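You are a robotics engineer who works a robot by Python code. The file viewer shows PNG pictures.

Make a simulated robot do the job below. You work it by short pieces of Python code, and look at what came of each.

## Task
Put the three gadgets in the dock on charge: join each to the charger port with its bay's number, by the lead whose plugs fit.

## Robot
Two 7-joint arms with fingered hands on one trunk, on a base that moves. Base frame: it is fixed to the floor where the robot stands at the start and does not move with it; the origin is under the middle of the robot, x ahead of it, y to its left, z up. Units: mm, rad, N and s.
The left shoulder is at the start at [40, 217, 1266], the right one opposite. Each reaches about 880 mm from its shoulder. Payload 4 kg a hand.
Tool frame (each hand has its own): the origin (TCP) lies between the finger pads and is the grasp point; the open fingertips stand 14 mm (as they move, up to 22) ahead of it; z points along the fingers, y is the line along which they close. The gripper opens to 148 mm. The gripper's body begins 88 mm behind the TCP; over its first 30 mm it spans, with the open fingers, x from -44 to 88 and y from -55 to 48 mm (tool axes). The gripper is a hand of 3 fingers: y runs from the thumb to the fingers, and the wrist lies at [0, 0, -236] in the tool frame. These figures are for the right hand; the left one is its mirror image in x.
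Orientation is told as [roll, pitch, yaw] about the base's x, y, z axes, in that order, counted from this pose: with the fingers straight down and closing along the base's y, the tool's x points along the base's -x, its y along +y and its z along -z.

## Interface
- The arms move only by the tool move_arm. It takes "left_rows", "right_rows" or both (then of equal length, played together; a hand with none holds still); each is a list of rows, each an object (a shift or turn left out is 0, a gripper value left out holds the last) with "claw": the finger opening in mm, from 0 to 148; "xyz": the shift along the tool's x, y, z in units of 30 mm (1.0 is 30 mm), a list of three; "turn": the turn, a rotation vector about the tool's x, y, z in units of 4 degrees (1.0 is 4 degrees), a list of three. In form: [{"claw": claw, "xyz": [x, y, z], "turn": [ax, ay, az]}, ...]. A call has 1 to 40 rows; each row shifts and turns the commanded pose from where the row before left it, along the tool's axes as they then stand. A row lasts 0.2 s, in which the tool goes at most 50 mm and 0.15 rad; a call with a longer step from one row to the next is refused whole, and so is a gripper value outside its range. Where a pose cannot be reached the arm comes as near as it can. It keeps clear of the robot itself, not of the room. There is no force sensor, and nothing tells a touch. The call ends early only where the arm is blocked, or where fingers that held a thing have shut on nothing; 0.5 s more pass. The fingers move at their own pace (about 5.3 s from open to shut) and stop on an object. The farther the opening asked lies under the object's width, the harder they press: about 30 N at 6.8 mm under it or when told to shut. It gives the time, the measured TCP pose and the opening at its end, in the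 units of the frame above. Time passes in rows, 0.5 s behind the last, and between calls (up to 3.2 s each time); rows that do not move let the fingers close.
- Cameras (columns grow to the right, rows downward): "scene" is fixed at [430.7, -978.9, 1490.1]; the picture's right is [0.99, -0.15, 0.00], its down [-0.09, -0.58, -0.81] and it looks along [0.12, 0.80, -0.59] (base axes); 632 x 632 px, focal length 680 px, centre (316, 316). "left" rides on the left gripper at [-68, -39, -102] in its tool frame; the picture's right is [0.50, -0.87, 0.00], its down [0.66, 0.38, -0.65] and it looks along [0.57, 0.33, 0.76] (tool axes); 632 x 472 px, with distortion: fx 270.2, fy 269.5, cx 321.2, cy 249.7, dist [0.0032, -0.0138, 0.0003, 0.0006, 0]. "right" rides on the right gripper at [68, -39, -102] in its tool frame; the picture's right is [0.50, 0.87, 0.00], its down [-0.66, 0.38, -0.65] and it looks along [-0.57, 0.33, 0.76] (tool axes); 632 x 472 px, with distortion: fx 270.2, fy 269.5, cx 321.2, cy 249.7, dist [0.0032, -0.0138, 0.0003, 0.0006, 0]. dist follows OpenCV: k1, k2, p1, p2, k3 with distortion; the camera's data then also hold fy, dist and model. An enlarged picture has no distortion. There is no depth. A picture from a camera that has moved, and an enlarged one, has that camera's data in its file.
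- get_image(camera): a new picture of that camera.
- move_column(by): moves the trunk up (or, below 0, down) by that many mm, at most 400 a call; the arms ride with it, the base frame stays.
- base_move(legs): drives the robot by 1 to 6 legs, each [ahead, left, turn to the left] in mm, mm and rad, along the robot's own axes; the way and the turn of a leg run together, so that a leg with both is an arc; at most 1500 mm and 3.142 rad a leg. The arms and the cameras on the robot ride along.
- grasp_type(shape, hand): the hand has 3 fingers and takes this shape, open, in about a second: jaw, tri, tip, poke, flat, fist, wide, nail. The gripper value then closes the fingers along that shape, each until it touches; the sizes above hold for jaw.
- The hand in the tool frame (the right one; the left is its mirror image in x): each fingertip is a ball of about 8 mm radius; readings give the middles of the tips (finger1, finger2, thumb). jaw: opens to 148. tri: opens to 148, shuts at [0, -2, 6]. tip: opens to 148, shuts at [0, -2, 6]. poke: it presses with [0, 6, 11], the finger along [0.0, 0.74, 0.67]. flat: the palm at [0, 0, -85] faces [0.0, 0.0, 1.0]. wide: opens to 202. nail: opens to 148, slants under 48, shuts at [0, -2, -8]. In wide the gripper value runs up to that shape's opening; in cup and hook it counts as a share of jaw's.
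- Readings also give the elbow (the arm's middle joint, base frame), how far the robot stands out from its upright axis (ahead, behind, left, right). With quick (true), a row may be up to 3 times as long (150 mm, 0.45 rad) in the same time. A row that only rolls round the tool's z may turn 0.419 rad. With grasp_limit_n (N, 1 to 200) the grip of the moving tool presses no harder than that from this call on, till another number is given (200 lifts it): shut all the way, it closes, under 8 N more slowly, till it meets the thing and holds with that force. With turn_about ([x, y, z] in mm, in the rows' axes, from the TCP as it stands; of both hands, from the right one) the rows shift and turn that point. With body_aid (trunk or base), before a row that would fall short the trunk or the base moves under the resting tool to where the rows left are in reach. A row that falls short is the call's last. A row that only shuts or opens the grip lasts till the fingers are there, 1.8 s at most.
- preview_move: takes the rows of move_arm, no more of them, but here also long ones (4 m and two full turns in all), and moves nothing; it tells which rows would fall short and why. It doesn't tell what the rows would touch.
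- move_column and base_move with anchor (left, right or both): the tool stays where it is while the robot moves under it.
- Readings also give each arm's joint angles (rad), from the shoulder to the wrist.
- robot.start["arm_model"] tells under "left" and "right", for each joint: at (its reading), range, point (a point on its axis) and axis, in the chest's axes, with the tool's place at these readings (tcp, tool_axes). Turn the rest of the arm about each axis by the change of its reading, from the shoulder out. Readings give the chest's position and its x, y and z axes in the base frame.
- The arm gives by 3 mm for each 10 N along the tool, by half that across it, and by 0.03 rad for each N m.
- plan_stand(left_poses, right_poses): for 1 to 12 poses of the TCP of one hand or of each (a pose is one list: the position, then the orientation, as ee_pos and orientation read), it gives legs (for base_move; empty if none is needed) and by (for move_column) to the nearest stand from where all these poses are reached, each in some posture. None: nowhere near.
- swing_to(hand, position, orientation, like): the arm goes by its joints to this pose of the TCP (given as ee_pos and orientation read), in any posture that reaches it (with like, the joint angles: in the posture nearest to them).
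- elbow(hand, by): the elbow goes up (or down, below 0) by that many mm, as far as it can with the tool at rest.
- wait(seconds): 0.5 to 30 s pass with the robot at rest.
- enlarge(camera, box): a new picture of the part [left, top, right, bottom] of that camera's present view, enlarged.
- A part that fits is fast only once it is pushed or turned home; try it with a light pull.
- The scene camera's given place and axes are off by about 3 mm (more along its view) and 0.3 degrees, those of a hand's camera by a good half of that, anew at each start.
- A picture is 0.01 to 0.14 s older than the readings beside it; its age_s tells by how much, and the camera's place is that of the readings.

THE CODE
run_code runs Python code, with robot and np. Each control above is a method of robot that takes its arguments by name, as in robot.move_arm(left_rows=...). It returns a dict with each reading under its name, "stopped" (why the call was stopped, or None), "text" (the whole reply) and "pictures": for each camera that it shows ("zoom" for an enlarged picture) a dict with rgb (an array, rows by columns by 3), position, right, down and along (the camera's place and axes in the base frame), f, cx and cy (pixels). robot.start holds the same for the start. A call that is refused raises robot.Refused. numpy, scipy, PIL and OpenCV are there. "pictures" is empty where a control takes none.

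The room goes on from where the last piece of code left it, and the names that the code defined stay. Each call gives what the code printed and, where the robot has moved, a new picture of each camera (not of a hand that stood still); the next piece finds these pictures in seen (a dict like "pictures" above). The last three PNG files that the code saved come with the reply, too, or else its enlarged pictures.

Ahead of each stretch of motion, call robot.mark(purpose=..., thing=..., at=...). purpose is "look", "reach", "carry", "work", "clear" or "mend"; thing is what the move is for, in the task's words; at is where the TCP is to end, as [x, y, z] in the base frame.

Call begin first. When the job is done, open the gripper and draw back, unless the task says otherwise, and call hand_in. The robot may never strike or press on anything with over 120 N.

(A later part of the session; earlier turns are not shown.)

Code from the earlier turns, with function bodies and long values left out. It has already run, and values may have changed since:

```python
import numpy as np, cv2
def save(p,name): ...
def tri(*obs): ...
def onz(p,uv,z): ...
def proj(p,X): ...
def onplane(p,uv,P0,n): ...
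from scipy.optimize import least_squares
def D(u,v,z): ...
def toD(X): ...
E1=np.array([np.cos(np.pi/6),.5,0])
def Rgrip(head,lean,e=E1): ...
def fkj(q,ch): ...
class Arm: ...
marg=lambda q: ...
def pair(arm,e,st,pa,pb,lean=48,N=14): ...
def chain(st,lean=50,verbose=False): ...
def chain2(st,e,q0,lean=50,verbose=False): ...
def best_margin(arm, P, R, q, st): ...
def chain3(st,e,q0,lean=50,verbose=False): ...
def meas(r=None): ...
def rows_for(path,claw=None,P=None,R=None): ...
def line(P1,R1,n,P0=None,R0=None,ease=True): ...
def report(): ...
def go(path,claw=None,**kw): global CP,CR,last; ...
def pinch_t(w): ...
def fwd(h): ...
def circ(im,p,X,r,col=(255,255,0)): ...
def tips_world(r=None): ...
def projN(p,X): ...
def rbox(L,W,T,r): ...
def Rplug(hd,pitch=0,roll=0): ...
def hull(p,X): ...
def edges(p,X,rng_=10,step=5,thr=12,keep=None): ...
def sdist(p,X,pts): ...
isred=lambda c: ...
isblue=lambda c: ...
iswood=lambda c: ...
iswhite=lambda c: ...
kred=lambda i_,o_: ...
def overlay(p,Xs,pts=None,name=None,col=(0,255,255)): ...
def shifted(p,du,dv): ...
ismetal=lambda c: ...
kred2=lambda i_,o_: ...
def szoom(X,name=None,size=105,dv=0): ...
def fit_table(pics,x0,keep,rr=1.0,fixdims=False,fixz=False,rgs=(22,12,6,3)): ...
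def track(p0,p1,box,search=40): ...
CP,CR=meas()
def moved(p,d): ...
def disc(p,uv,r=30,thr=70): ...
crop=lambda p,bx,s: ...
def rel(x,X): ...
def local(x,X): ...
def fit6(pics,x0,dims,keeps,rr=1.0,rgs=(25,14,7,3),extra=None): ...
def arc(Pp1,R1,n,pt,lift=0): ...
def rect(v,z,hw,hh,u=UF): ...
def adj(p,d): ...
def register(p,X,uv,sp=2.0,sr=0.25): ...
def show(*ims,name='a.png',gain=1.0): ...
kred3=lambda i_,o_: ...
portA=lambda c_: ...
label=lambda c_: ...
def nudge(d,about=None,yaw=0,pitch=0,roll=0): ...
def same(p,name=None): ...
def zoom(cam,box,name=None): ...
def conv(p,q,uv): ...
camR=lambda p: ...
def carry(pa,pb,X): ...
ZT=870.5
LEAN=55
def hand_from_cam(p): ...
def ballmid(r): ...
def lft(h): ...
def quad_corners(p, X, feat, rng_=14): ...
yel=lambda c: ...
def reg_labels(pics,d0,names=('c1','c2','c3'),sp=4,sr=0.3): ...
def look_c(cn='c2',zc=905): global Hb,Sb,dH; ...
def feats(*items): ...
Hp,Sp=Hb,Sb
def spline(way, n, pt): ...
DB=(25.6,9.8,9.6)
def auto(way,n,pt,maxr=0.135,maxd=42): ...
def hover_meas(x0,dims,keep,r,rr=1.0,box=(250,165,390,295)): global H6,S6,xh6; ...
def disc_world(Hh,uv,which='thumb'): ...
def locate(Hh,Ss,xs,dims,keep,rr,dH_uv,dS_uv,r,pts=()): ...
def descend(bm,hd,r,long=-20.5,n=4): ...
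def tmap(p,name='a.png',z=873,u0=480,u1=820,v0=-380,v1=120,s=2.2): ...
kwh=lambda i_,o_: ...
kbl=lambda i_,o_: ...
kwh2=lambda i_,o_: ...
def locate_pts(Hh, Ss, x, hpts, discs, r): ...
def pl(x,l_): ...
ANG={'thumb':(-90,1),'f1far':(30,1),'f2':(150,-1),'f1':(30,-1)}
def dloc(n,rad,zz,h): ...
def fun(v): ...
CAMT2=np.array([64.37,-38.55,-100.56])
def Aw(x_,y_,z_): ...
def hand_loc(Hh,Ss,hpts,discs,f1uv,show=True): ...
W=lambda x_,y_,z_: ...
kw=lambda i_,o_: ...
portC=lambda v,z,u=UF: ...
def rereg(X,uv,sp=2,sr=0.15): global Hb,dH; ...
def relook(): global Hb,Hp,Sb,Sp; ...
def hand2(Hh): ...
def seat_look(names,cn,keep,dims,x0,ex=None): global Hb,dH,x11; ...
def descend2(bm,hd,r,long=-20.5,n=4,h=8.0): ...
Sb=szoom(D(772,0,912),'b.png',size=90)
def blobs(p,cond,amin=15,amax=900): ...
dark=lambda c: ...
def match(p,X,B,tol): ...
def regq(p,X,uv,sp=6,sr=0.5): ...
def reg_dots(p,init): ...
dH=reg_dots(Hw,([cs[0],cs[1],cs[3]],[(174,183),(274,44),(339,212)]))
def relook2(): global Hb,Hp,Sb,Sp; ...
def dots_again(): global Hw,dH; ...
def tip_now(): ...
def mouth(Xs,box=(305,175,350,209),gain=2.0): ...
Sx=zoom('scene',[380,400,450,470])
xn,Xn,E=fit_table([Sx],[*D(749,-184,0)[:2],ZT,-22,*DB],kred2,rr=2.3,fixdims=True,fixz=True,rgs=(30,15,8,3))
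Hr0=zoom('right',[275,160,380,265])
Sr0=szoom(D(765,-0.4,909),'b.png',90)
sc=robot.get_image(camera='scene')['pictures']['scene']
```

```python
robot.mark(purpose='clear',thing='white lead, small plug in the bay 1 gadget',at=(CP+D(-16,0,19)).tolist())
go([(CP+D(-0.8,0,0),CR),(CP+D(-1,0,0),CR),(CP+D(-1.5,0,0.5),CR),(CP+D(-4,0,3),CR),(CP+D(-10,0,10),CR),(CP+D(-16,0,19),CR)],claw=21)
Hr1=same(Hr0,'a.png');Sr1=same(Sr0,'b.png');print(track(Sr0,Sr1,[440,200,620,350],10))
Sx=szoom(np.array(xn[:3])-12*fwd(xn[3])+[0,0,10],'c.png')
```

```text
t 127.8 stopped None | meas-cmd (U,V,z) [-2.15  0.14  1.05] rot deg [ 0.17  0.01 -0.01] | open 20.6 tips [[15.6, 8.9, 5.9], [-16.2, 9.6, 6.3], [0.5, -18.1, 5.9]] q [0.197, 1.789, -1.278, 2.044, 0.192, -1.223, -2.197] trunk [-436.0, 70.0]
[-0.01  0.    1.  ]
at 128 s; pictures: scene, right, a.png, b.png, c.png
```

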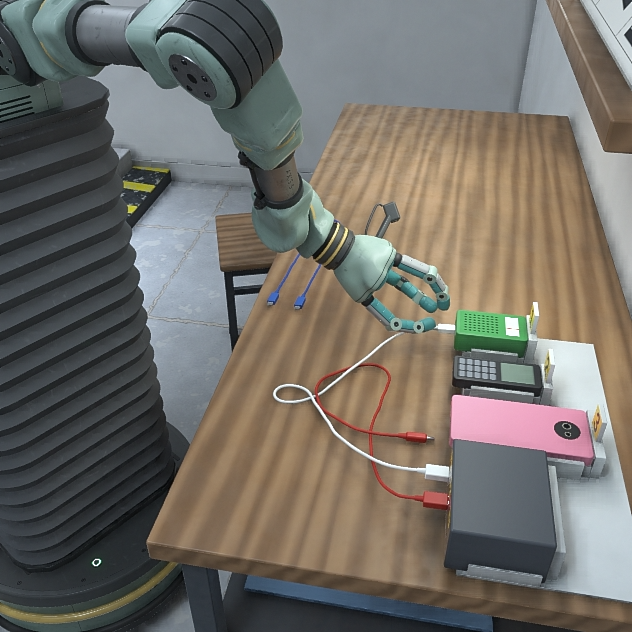

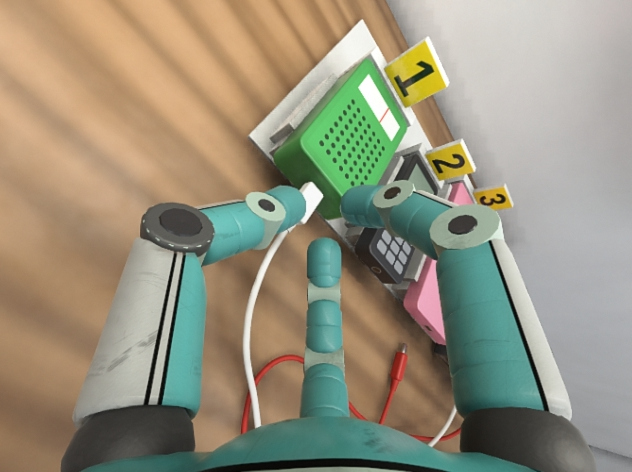

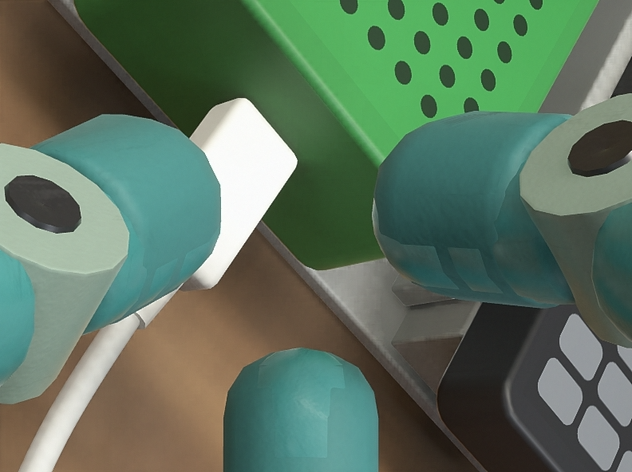

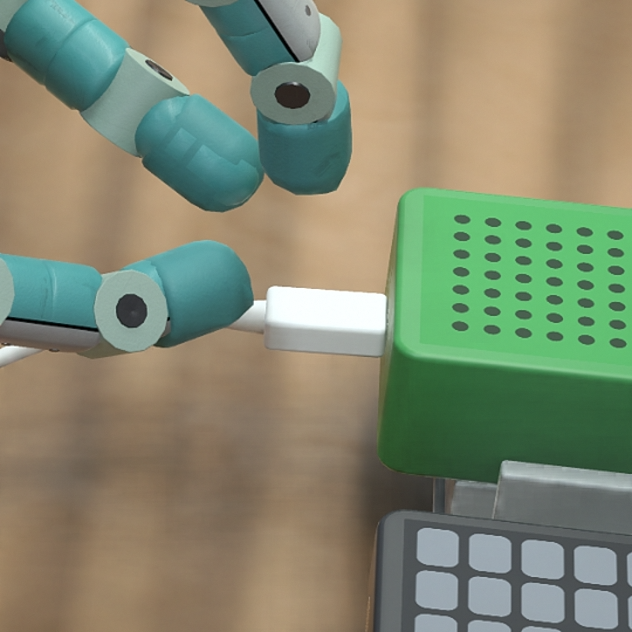

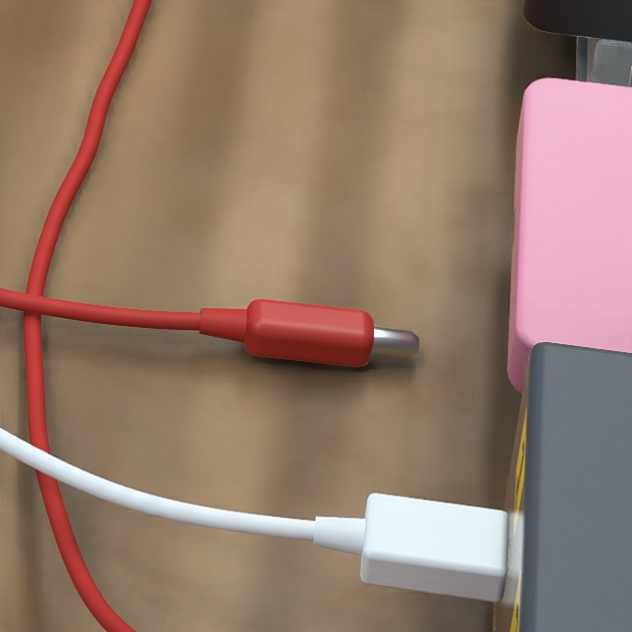

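```python
xn_old=xn.copy()
xq,Xq,Eq=fit_table([Sx],xn,kred3,rr=2.3,fixdims=True,fixz=True);overlay(Sx,[Xq],Eq[0],'a.png');print(toD(xq[:3]),toD(xn[:3]))
G2b=zoom('right',[345,215,425,295],'b.png');G3b=zoom('right',[395,275,475,355],'c.png')
hd=xq[3];pt=ballmid(18.3);Rg=Rgrip(hd,LEAN,E1)
Pm=np.array(xq[:3])-20.5*fwd(hd)+[0,0,21]+D(-2.5,-3,0)
P0=CP+CR@pt;print(toD(P0),toD(Pm))
path=auto([(0.2,P0+D(-6,-15,8),CR),(0.7,Pm+D(0,14,28),Rg),(1,Pm,Rg)],9,pt)
print(len(path),robot.preview_move(right_rows=rows_for(path,20))['text'])
```

```text
[ 651.83 -420.42  870.5   -17.05   25.6     9.8     9.6 ] [46] [0.22]
[ 753.19 -185.3   870.5 ] [ 753.22 -185.31  870.5 ]
[743.17  -4.14 927.73] [ 730.2  -188.99  891.5 ]
10 every row is in reach
right fingertips at the last pose, as now bent (base frame): [[644.0, -420.0, 914.0], [624.0, -430.0, 892.0], [633.0, -400.0, 892.0]]
at 128 s; pictures: scene, a.png, b.png, c.png
```

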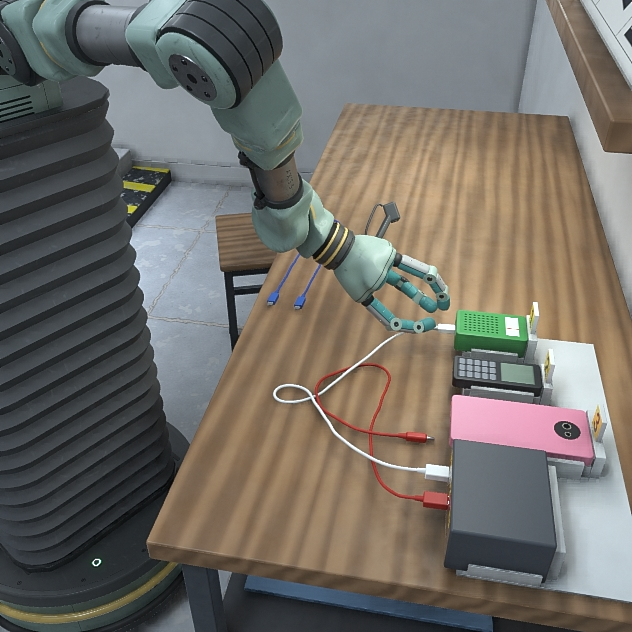

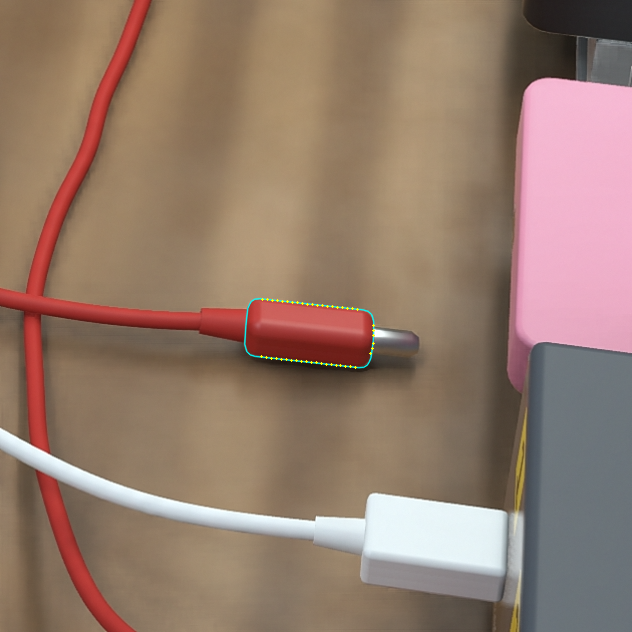

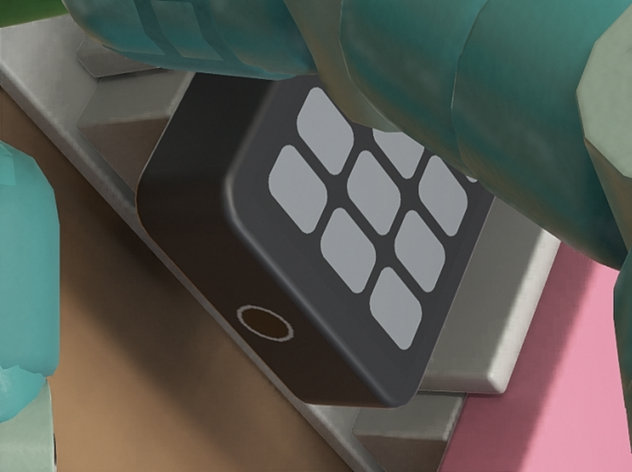

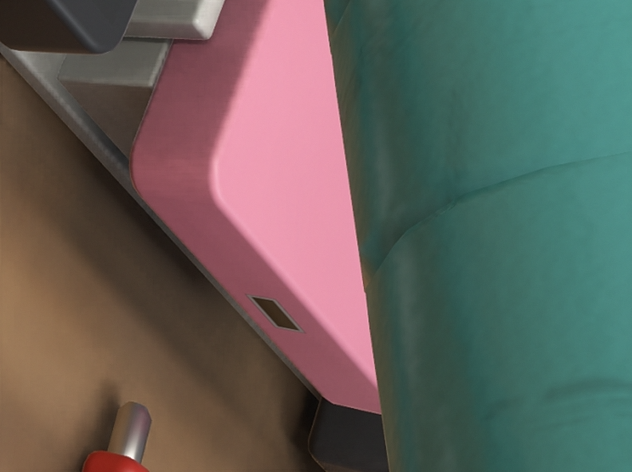

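```python
Gw=zoom('right',[290,90,500,370]);Gr=zoom('right',[300,90,400,190])
SK=szoom(D(795,-82.7,908),size=70);SK2=szoom(D(830,-82.7,908),size=105);SP=szoom(D(790,-175,908),size=105)
xn=xq
robot.mark(purpose='reach',thing='red lead, round plug',at=(Pm-Rg@pt+[0,0,-12]).tolist())
go(path,claw=20,grasp_limit_n=5)
H6=zoom('right',(250,165,390,295),'a.png');S6=szoom(np.array(xn[:3])-12*fwd(xn[3])+[0,0,10],'b.png');save(SK,'c.png')
```

```text
t 130.3 stopped None | meas-cmd (U,V,z) [-1.41  0.39  0.06] rot deg [ 0.16 -0.03  0.11] | open 20.6 tips [[15.6, 8.9, 5.9], [-16.2, 9.6, 6.3], [0.5, -18.1, 5.9]] q [0.127, 1.792, -1.772, 1.744, -0.382, -1.136, -1.682] trunk [-436.0, 70.0]
at 130 s; pictures: scene, right, a.png, b.png, c.png
```

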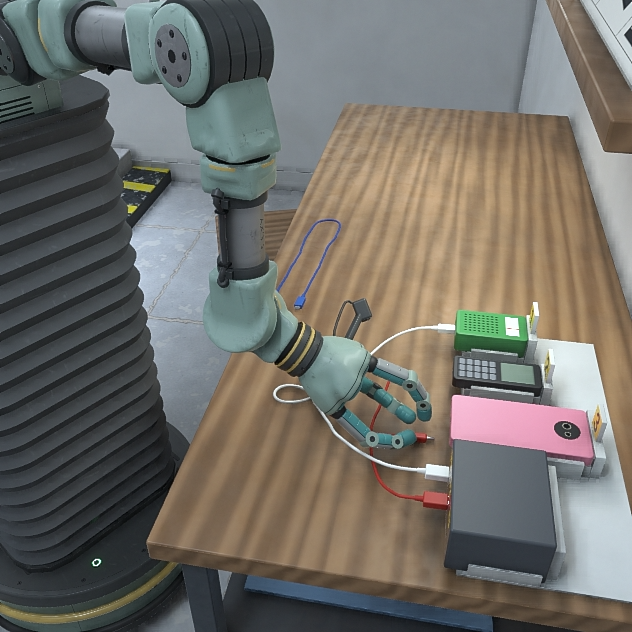

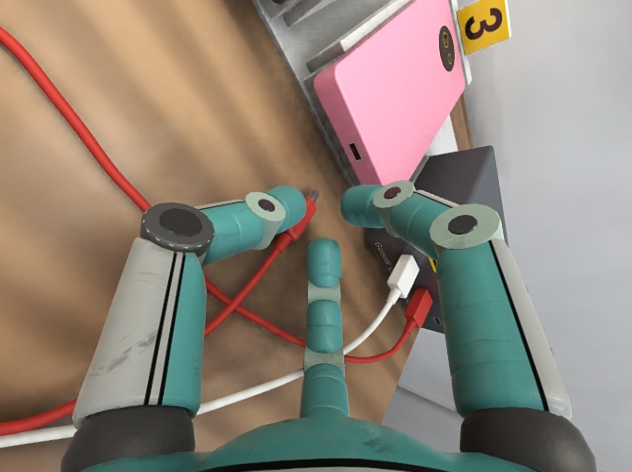

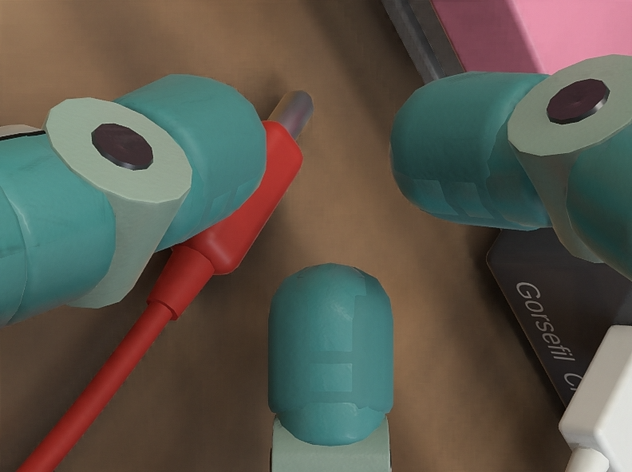

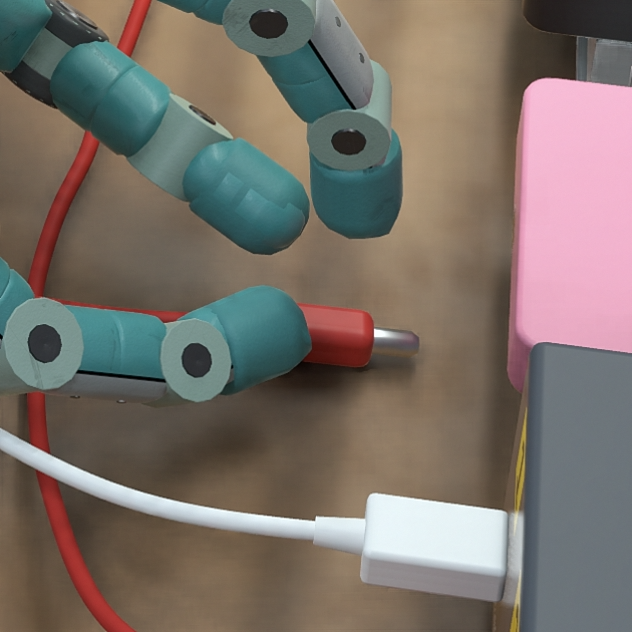

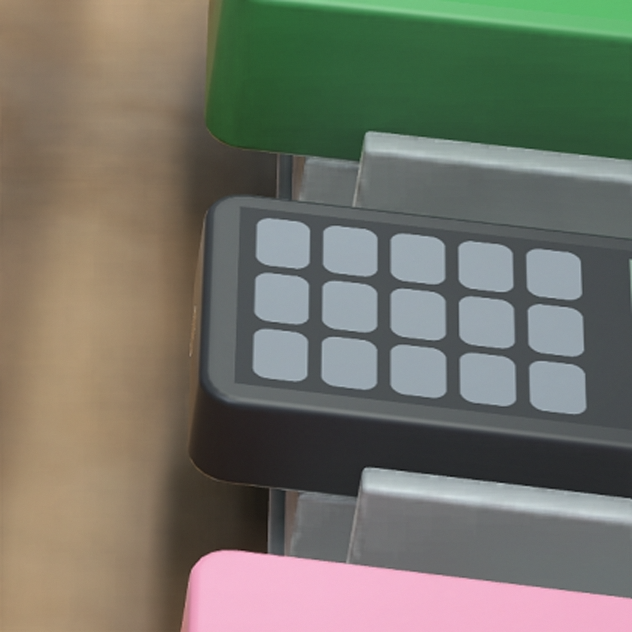

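```python
G3c=zoom('right',[320,115,392,187]);G3w=zoom('right',[300,0,520,230])
bm=locate(H6,S6,xn,DB,kred3,2.3,(123,147),disc(S6,(196,361),22,85),18.3)
org=np.array(xn[:3])+[0,0,4.8]
P_,R_=hand_loc(H6,S6,[((167,306),org-35.2*fwd(xn[3]))],[('f1far',(348,141))],disc(H6,(579,104),32,80))
print(rel(xn,P_+R_@ballmid(18.3)), rel(xn,CP+CR@ballmid(18.3)));print(ANG)
```

```text
d [ 23.68 -32.79 -43.36] 35 res [406.87  -0.41] ball mid [  7.55 -24.94 -19.25]
d [ 1.84  1.58 -4.82] res [-1.6  2.3 -3.6  1. ] rad,z 34.54759193622388 -9.286533319560482
[-23.31   2.54  19.44] [-23.1   -2.91  21.  ]
{'thumb': (-90, 1), 'f1far': (30, 1), 'f2': (150, -1), 'f1': (30, -1)}
at 130 s; pictures: c.png
```

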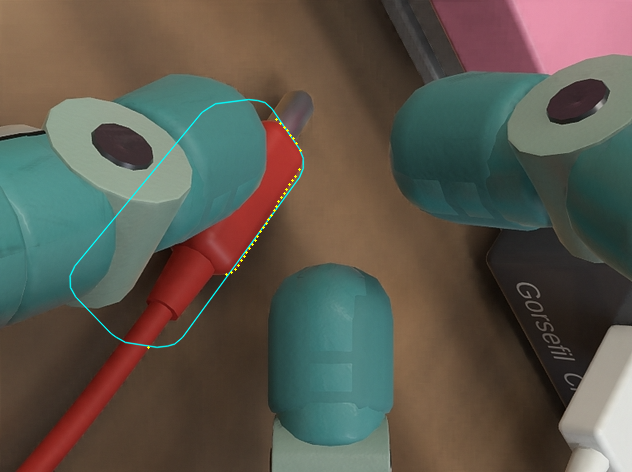

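```python
print(disc(S6,(206,114),22,85))
bm=locate(H6,S6,xn,DB,kred3,2.3,(123,147),disc(S6,(206,114),22,85),18.3)
P_,R_=hand_loc(H6,S6,[((165,307),org-35.2*fwd(xn[3]))],[('f1far',(348,141)),('f2',(196,361))],disc(H6,(579,104),32,80))
print(rel(xn,P_+R_@ballmid(18.3)), rel(xn,CP+CR@ballmid(18.3)))
def hand_loc2(Hh,Ss,xs,dims,keep,rr,discs,f1uv,r,pts=()):
    R=hand_from_cam(Hh)[1];P=Hh['position']-R@CAMT2;n=R@np.array([.5,-.866,0])
    dt=R.T@(onplane(Hh,f1uv,P+8.34*n,n)-P);rad,zz=dt@E1,dt[2]
    org=np.array([xs[0],xs[1],xs[2]+dims[2]/2]);X=rbox(*dims,rr)@Rplug(xs[3]).T+org;d=np.array([1.2,1.3,-3.5])
    ex=lambda d:np.concatenate([2*(proj(Ss,P+d+R@dloc(n_,rad,zz,8.34))-disc(Ss,uv,22,85)) for n_,uv in discs]+[2*(proj(moved(Hh,d),org+Rplug(xs[3])@np.array(l_))-uv) for uv,l_ in pts])
    for rg in(25,12,5,3):
        E=edges(moved(Hh,d),X,rg,keep=keep)
        d=least_squares(lambda d:np.r_[sdist(moved(Hh,d),X,E),ex(d)],d,loss='soft_l1',f_scale=max(1,rg/4)).x
    bm=rel(xs,P+d+R@ballmid(r));print('d',d,len(E),'res',ex(d)/2,'ball mid',bm);overlay(moved(Hh,d),[X],E,'b.png');return bm
bm2=hand_loc2(H6,S6,xn,DB,kred3,2.3,[('f1far',(348,141)),('f2',(196,361))],disc(H6,(579,104),32,80),18.3)
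```

```text
[204.01 115.99]
d [ 2.12  0.96 -2.85] 32 res [ 3.22 -0.48] ball mid [-22.96   0.99  21.25]
d [ 2.13  1.21 -4.98] res [-1.5  2.2 -1.7  2.8 -1.7 -1.8] rad,z 34.54759193622388 -9.286533319560482
[-22.92   2.27  19.27] [-23.1   -2.91  21.  ]
d [ 2.39  0.4  -3.52] 32 res [ 1.37  0.05  1.08 -4.16] ball mid [-22.44   1.57  20.73]
at 130 s; pictures: c.png, b.png
```

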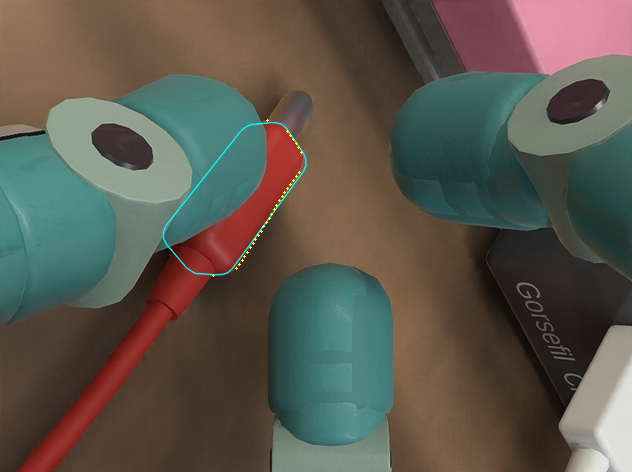

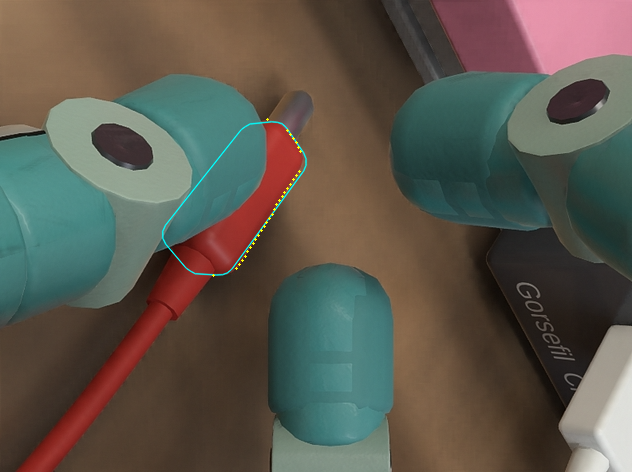

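```python
descend(np.array([-22.7,1.3,21.4]),xn[3],18.3,long=-19.5)
H7=same(H6,'a.png');S7=same(S6,'b.png')
```

```text
t 131.4 stopped None | meas-cmd (U,V,z) [-0.13  1.34  1.06] rot deg [ 0.16 -0.03 -0.  ] | open 20.6 tips [[15.6, 8.9, 5.9], [-16.2, 9.6, 6.3], [0.5, -18.1, 5.9]] q [0.126, 1.758, -1.768, 1.698, -0.384, -1.126, -1.676] trunk [-436.0, 70.0]
at 131 s; pictures: scene, right, a.png, b.png
```

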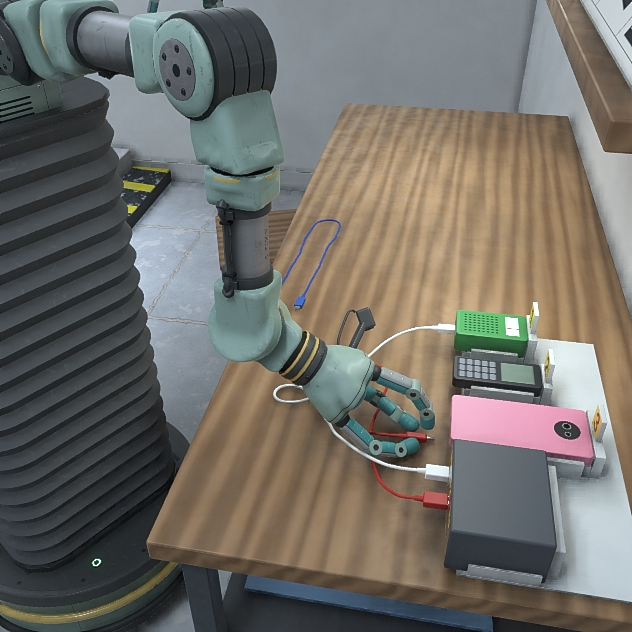

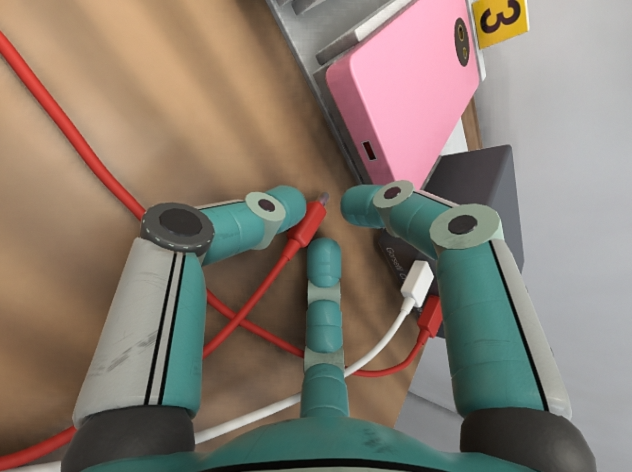

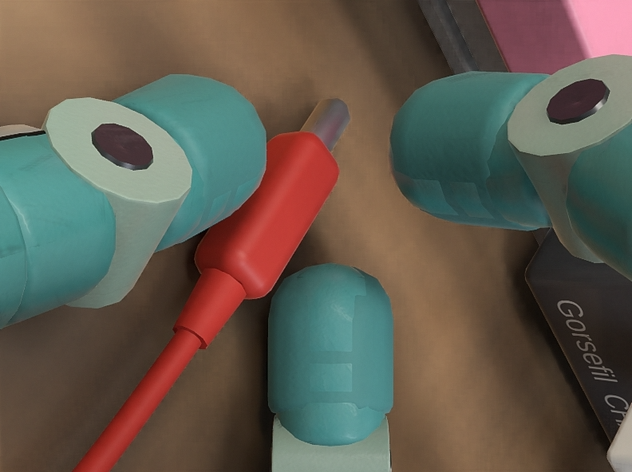

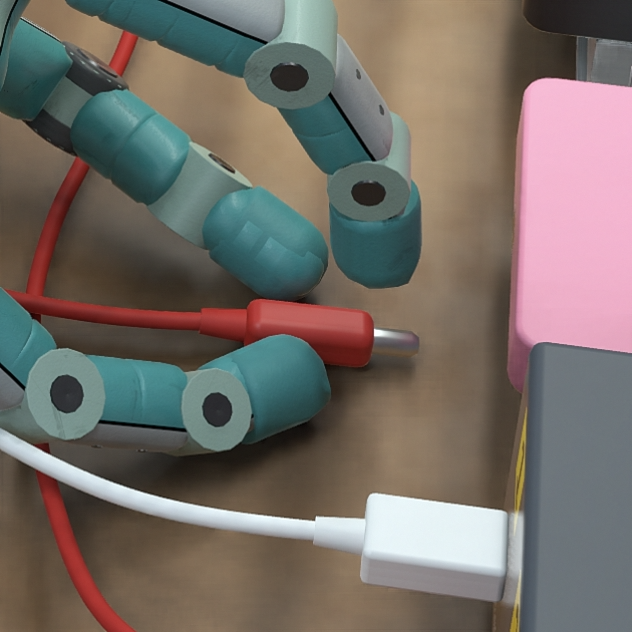

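```python
bm=locate(H7,S7,xn,DB,kred3,2.3,(123,147),disc(S7,(223,163),22,85),18.3)
bm2=hand_loc2(H7,S7,xn,DB,kred3,2.3,[('f1far',(368,192)),('f2',(217,409))],disc(H7,(579,104),32,80),18.3)
print(rel(xn,CP+CR@ballmid(18.3)));print(track(S6,S7,[165,325,230,400],70))
```

```text
d [ 2.47  0.97 -2.52] 46 res [ 3.73 -0.5 ] ball mid [-18.15  -0.06   9.31]
d [ 2.71  0.37 -3.21] 45 res [ 0.8   0.06  0.46 -4.32] ball mid [-17.64   0.46   8.78]
[-19.9   -4.21   8.7 ]
[20.55 49.35  0.97]
at 131 s; pictures: c.png, b.png
```

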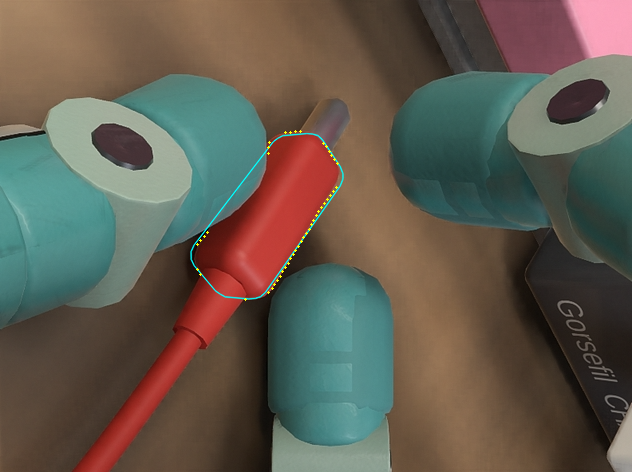

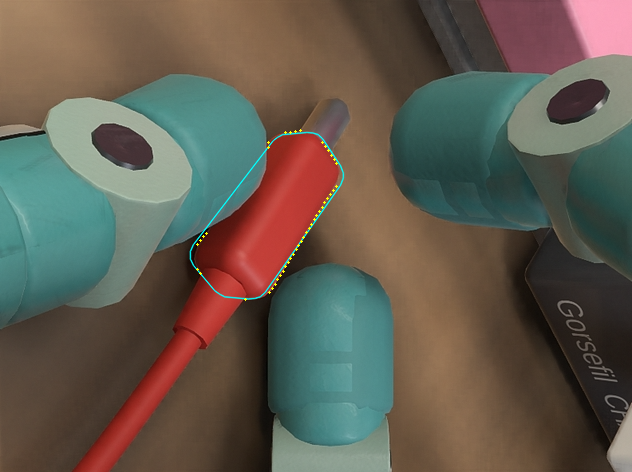

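```python
hd=xn[3]
go([(CP+[0,0,-1.8*s]-s*0.2*lft(hd)-min(1,2*s)*1.5*fwd(hd),CR) for s in(.4,.8,1,1,1)],claw=4,grasp_limit_n=5)
H8=same(H6,'a.png');S8=same(S6,'b.png')
```

```text
t 132.8 stopped None | meas-cmd (U,V,z) [ 0.11  0.94 -1.24] rot deg [ 0.04  0.02 -0.04] | open 7.7 tips [[5.5, 2.6, 4.6], [-8.3, 7.3, 6.2], [0.1, -12.7, 6.1]] q [0.124, 1.751, -1.772, 1.698, -0.379, -1.133, -1.676] trunk [-436.0, 70.0]
at 133 s; pictures: scene, right, a.png, b.png
```

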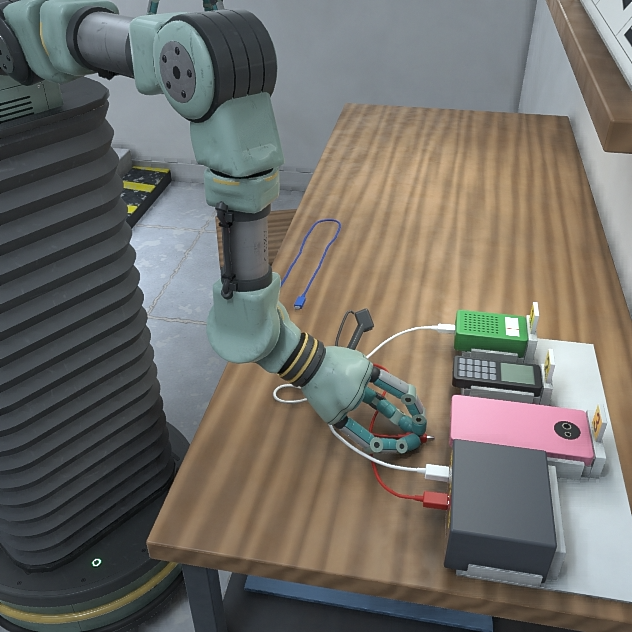

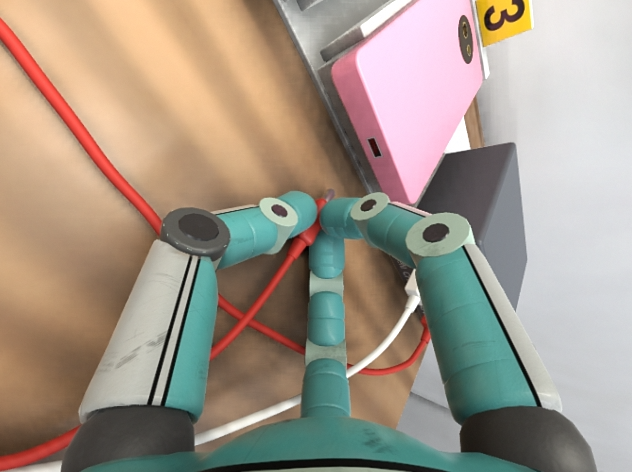

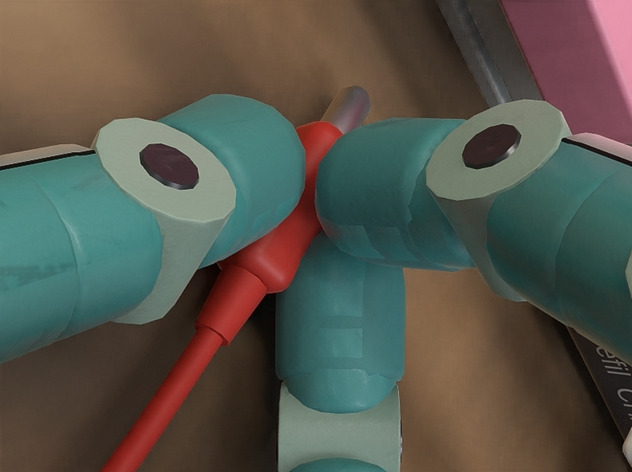

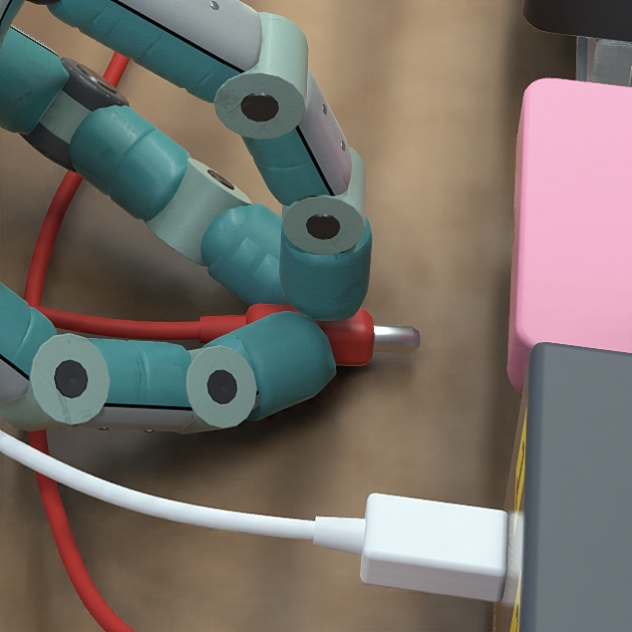

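```python
keyS=blobs(SK,lambda im:(im[...,2]>150)&(im[...,0]>130)&(im[...,2]>im[...,0]+8),1500,3500);print(len(keyS))
keyH=blobs(G2b,lambda im:(im.min(2)>112)&(im[...,2]>=im[...,0]),2000,4000);print(keyH)
for zk in (906,908,910,912,914):
    KX=np.array([onz(SK,u_,zk) for u_ in keyS]);p0=adj(G2b,dH);pr=projN(p0,KX)
    idx=[np.linalg.norm(pr-u_,axis=1).argmin() for u_ in keyH]
    d_,r_=regq(G2b,KX[idx],keyH);T=tri((adj(G2b,d_),(265,323.5)),(SK,(192.5,331)));print(zk,idx,toD(d_[:3]),d_[3:],r_,toD(T[0]),T[1])
print(toD(dH[:3]),dH[3:])
show(cv2.resize(SK['rgb'][280:380,160:230],None,fx=6,fy=6,interpolation=cv2.INTER_CUBIC),cv2.resize(G2b['rgb'][280:380,215:315],None,fx=6,fy=6,interpolation=cv2.INTER_CUBIC),gain=1.5)
save(Gw,'b.png')
```

```text
15
[[325.38 131.08]
 [297.96 189.21]
 [373.91 192.86]
 [443.06 195.83]
 [348.32 250.55]
 [419.86 251.21]
 [395.78 308.36]
 [ 28.7  437.56]]
906 [np.int64(7), np.int64(6), np.int64(12), np.int64(12), np.int64(10), np.int64(11), np.int64(10), np.int64(5)] [ -0.04 -29.21  -0.01] [ 7.23 -8.15 -0.13] 82.94978833974169 [780.73 -81.84 902.74] [2.46, 2.46]
908 [np.int64(1), np.int64(0), np.int64(6), np.int64(12), np.int64(5), np.int64(11), np.int64(10), np.int64(5)] [-0.02  3.01 -2.4 ] [0.19 0.14 0.22] 92.46871832622901 [778.81 -80.37 899.91] [0.04, 0.04]
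910 [np.int64(1), np.int64(0), np.int64(6), np.int64(12), np.int64(5), np.int64(11), np.int64(10), np.int64(0)] [ 0.25  0.25 -0.42] [0.3  0.11 0.12] 91.42517372386229 [778.62 -82.76 901.91] [0.04, 0.04]
912 [np.int64(1), np.int64(0), np.int64(6), np.int64(12), np.int64(5), np.int64(11), np.int64(10), np.int64(0)] [ 0.45 -2.57  1.01] [0.26 0.11 0.1 ] 91.42719616584395 [778.45 -85.18 903.94] [0.04, 0.04]
914 [np.int64(1), np.int64(0), np.int64(1), np.int64(7), np.int64(0), np.int64(6), np.int64(5), np.int64(0)] [2.16 2.72 1.42] [ 0.73 -0.1   0.34] 95.93167810760073 [780.37 -80.31 900.92] [1.83, 1.83]
[-0.18 -0.5  -1.19] [ 0.11 -0.    0.35]
at 133 s; pictures: a.png, b.png
```

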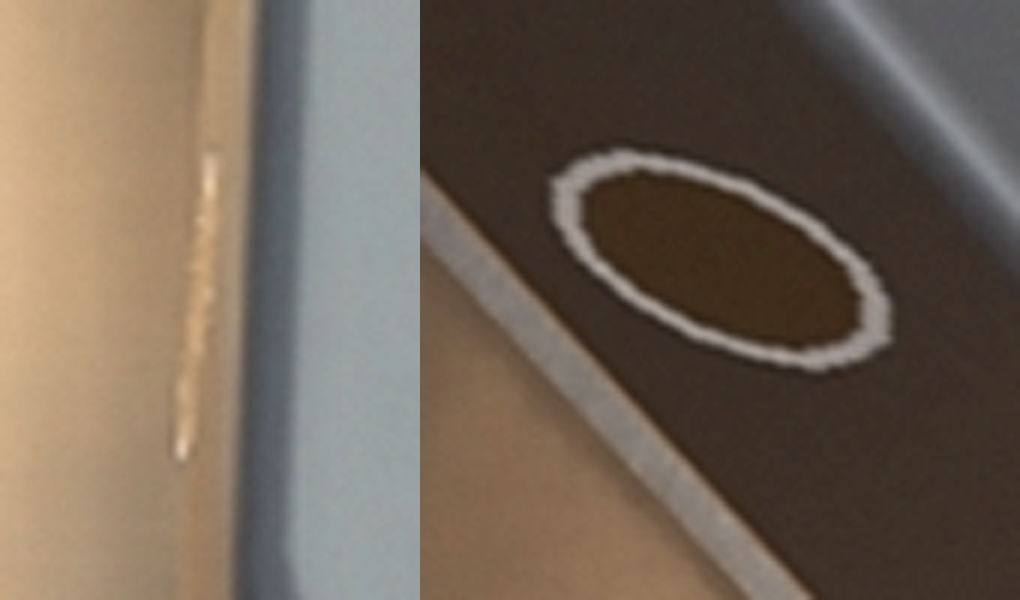

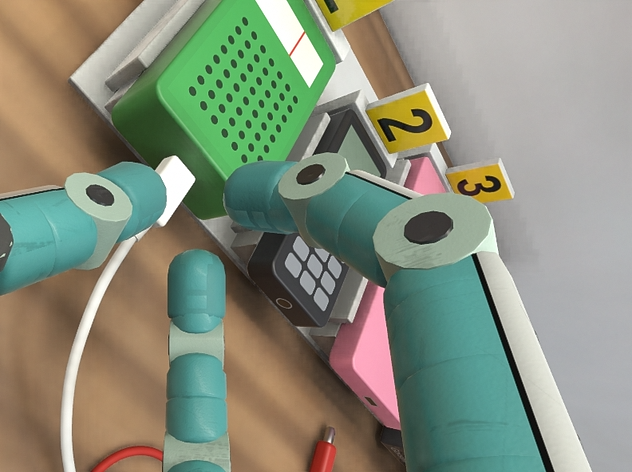

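```python
KX=np.array([onz(SK,u_,910) for u_ in keyS]);idx=[1,0,6,12,5,11,10]
dK,r_=regq(G2b,KX[idx],keyH[:7]);T=tri((adj(G2b,dK),(265.3,323.5)),(SK,(192.7,331.2)));KC=T[0];print(r_,toD(KC),T[1]);print(toD(KX))
ring=lambda r,c=None:np.array([(KC if c is None else c)+D(0,r*np.cos(a),r*np.sin(a)) for a in np.linspace(0,2*np.pi,40)])
overlay(adj(G2b,dK),[ring(3.7),ring(2.9)],name='c.png')
robot.mark(purpose='carry',thing='red lead, round plug to the bay 2 gadget',at=(KC+D(-24,0,9)).tolist())
go([(CP+D(0,0,2),CR),(CP+D(0,1,8),CR),(CP+D(0,3,14),CR)])
H9=same(H6,'a.png');S9=same(S6,'b.png')
```

```text
0.1510191103340363 [778.63 -82.82 901.91] [0.01, 0.01]
[[790.49 -70.21 910.  ]
 [800.18 -70.2  910.  ]
 [809.88 -70.19 910.  ]
 [819.62 -70.18 910.  ]
 [829.36 -70.16 910.  ]
 [790.43 -82.86 910.  ]
 [800.15 -82.84 910.  ]
 [809.84 -82.82 910.  ]
 [819.56 -82.81 910.  ]
 [829.32 -82.79 910.  ]
 [790.39 -95.5  910.  ]
 [800.08 -95.46 910.  ]
 [809.81 -95.46 910.  ]
 [819.54 -95.45 910.  ]
 [829.28 -95.43 910.  ]]
t 133.8 stopped None | meas-cmd (U,V,z) [-1.31  0.84 -0.24] rot deg [ 0.    0.06 -0.04] | open 8.0 tips [[5.9, 4.5, 4.2], [-10.4, 6.7, 6.0], [0.1, -12.7, 6.1]] q [0.124, 1.789, -1.758, 1.737, -0.377, -1.124, -1.693] trunk [-436.0, 70.0]
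at 134 s; pictures: scene, right, c.png, a.png, b.png
```

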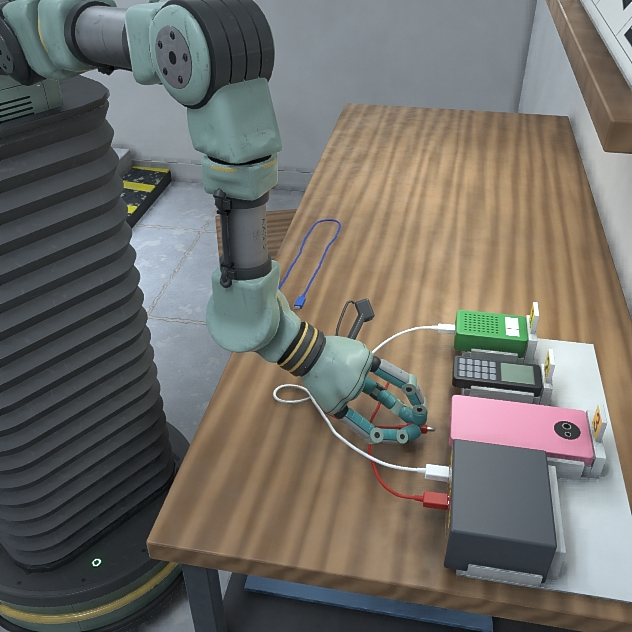

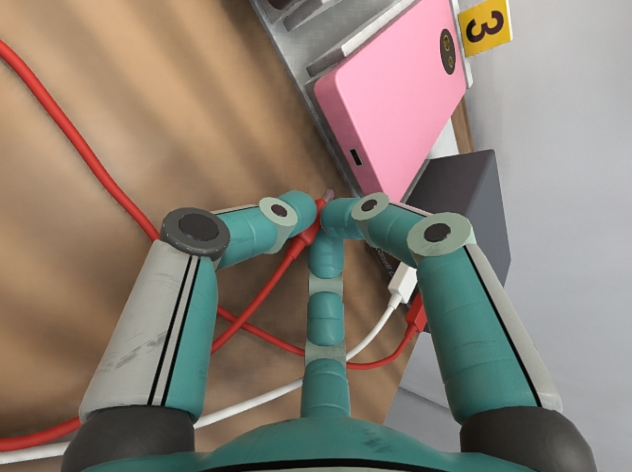

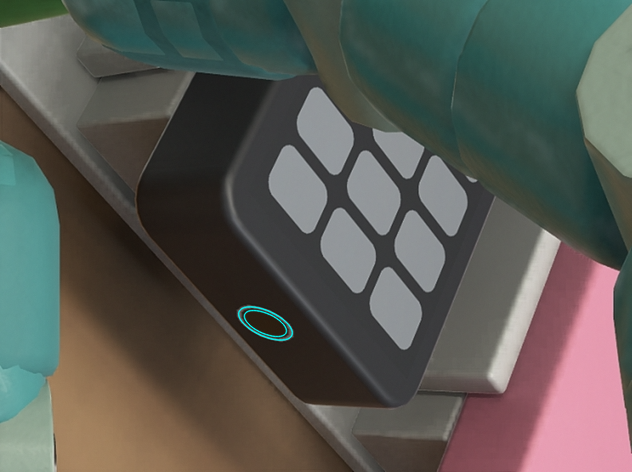

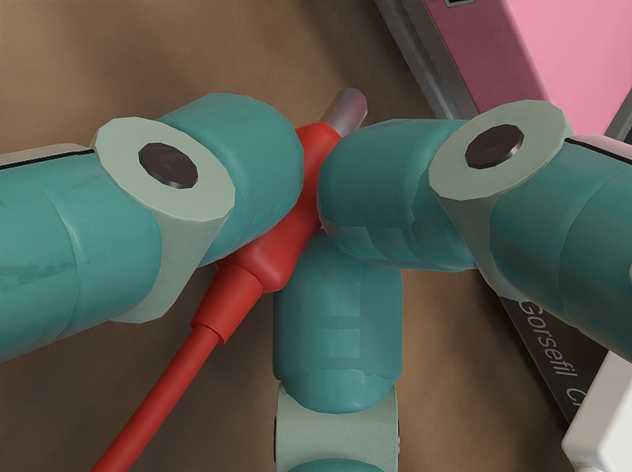

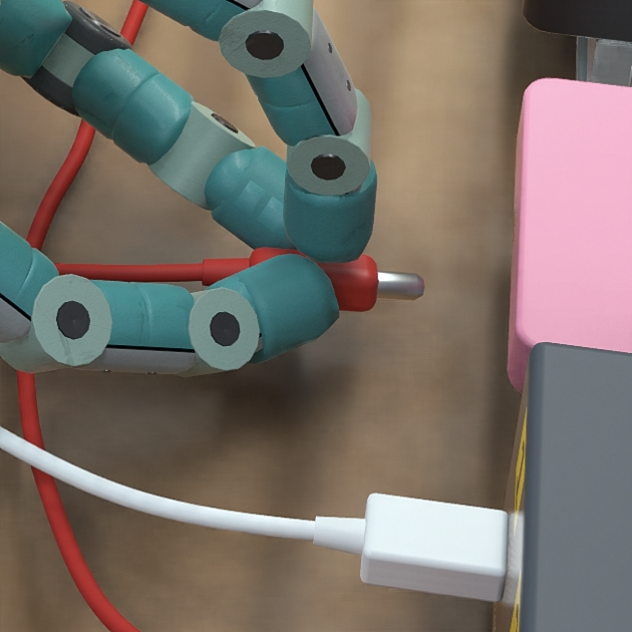

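```python
Hz=zoom('right',[275,160,380,265],'a.png');Sz=szoom(D(745,-183,888),'b.png',60)
```

```text
at 134 s; pictures: a.png, b.png
```

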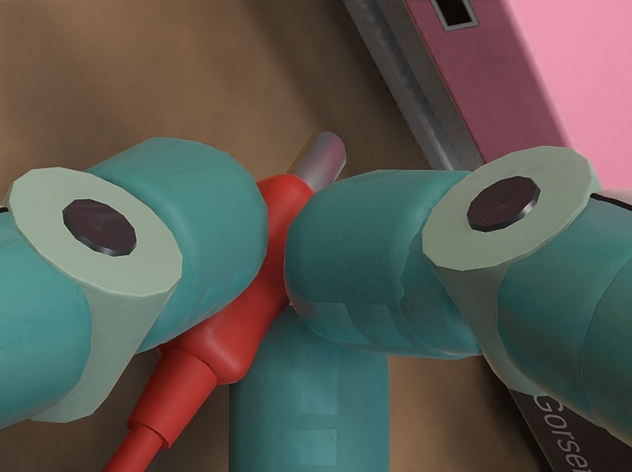

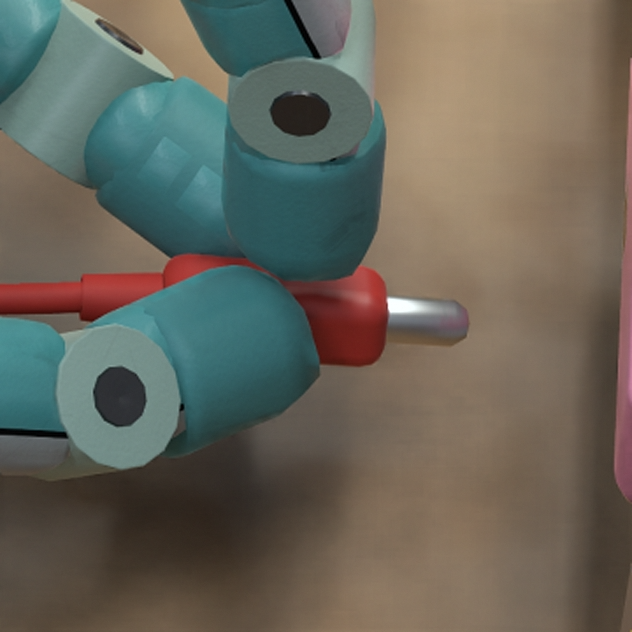

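```python
Hb=moved(Hz,np.array([2.5,0.7,-2.9]));Sb=Sz
def axis(a,b):
    d=b-a;print('len',np.linalg.norm(d),'yaw',np.degrees(np.arctan2(d[1],d[0])),'pitch(nose up)',np.degrees(np.arctan2(d[2],d[0])));return d/np.linalg.norm(d)
a_,b_=feats(('boot',(149,437),(81,297)),('cyl end',(329,148),(458,322.5)));ax=axis(a_,b_)
tipD=b_+ax*1.2;print(tipD,toD(CP+CR@ballmid(12.5)))
```

```text
boot [ 717.6  -185.86  888.71] [0.12, 0.12]
cyl end [ 760.8  -181.57  888.16] [0.21, 0.21]
len 43.40912748158516 yaw 5.669982685926343 pitch(nose up) -0.7324164598704906
[ 761.99 -181.45  888.14] [ 733.61 -187.38  893.78]
at 134 s; pictures: none, as the robot has not moved
```

```python
tipW=D(*tipD);ptT=CR.T@(tipW-CP);R1=nudge((0,0,0),tipW,yaw=-6.3,pitch=0.7)[1]
path=auto([(0.3,tipW+D(0,22,12),nudge((0,0,0),tipW,yaw=-2)[1]),(0.75,KC+D(-13,-12,1),R1),(1,KC+D(-9,0,0),R1)],8,ptT)
print(robot.preview_move(right_rows=rows_for(path))['text'])
go(path)
Hz=zoom('right',[275,160,380,265],'a.png');Sz=szoom(D(768,-82.8,905),'b.png',90);Hw=zoom('right',[305,100,425,220],'c.png')
```

```text
every row is in reach
right fingertips at the last pose, as now bent (base frame): [[677.0, -323.0, 920.0], [668.0, -331.0, 908.0], [676.0, -310.0, 907.0]]
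t 135.7 stopped None | meas-cmd (U,V,z) [-1.98  1.23  1.87] rot deg [ 0.12 -0.2   0.26] | open 7.9 tips [[5.9, 4.5, 4.2], [-10.4, 6.7, 6.0], [0.1, -12.7, 6.1]] q [0.166, 1.799, -1.435, 1.965, 0.115, -1.208, -2.152] trunk [-436.0, 70.0]
at 136 s; pictures: scene, right, a.png, b.png, c.png
```

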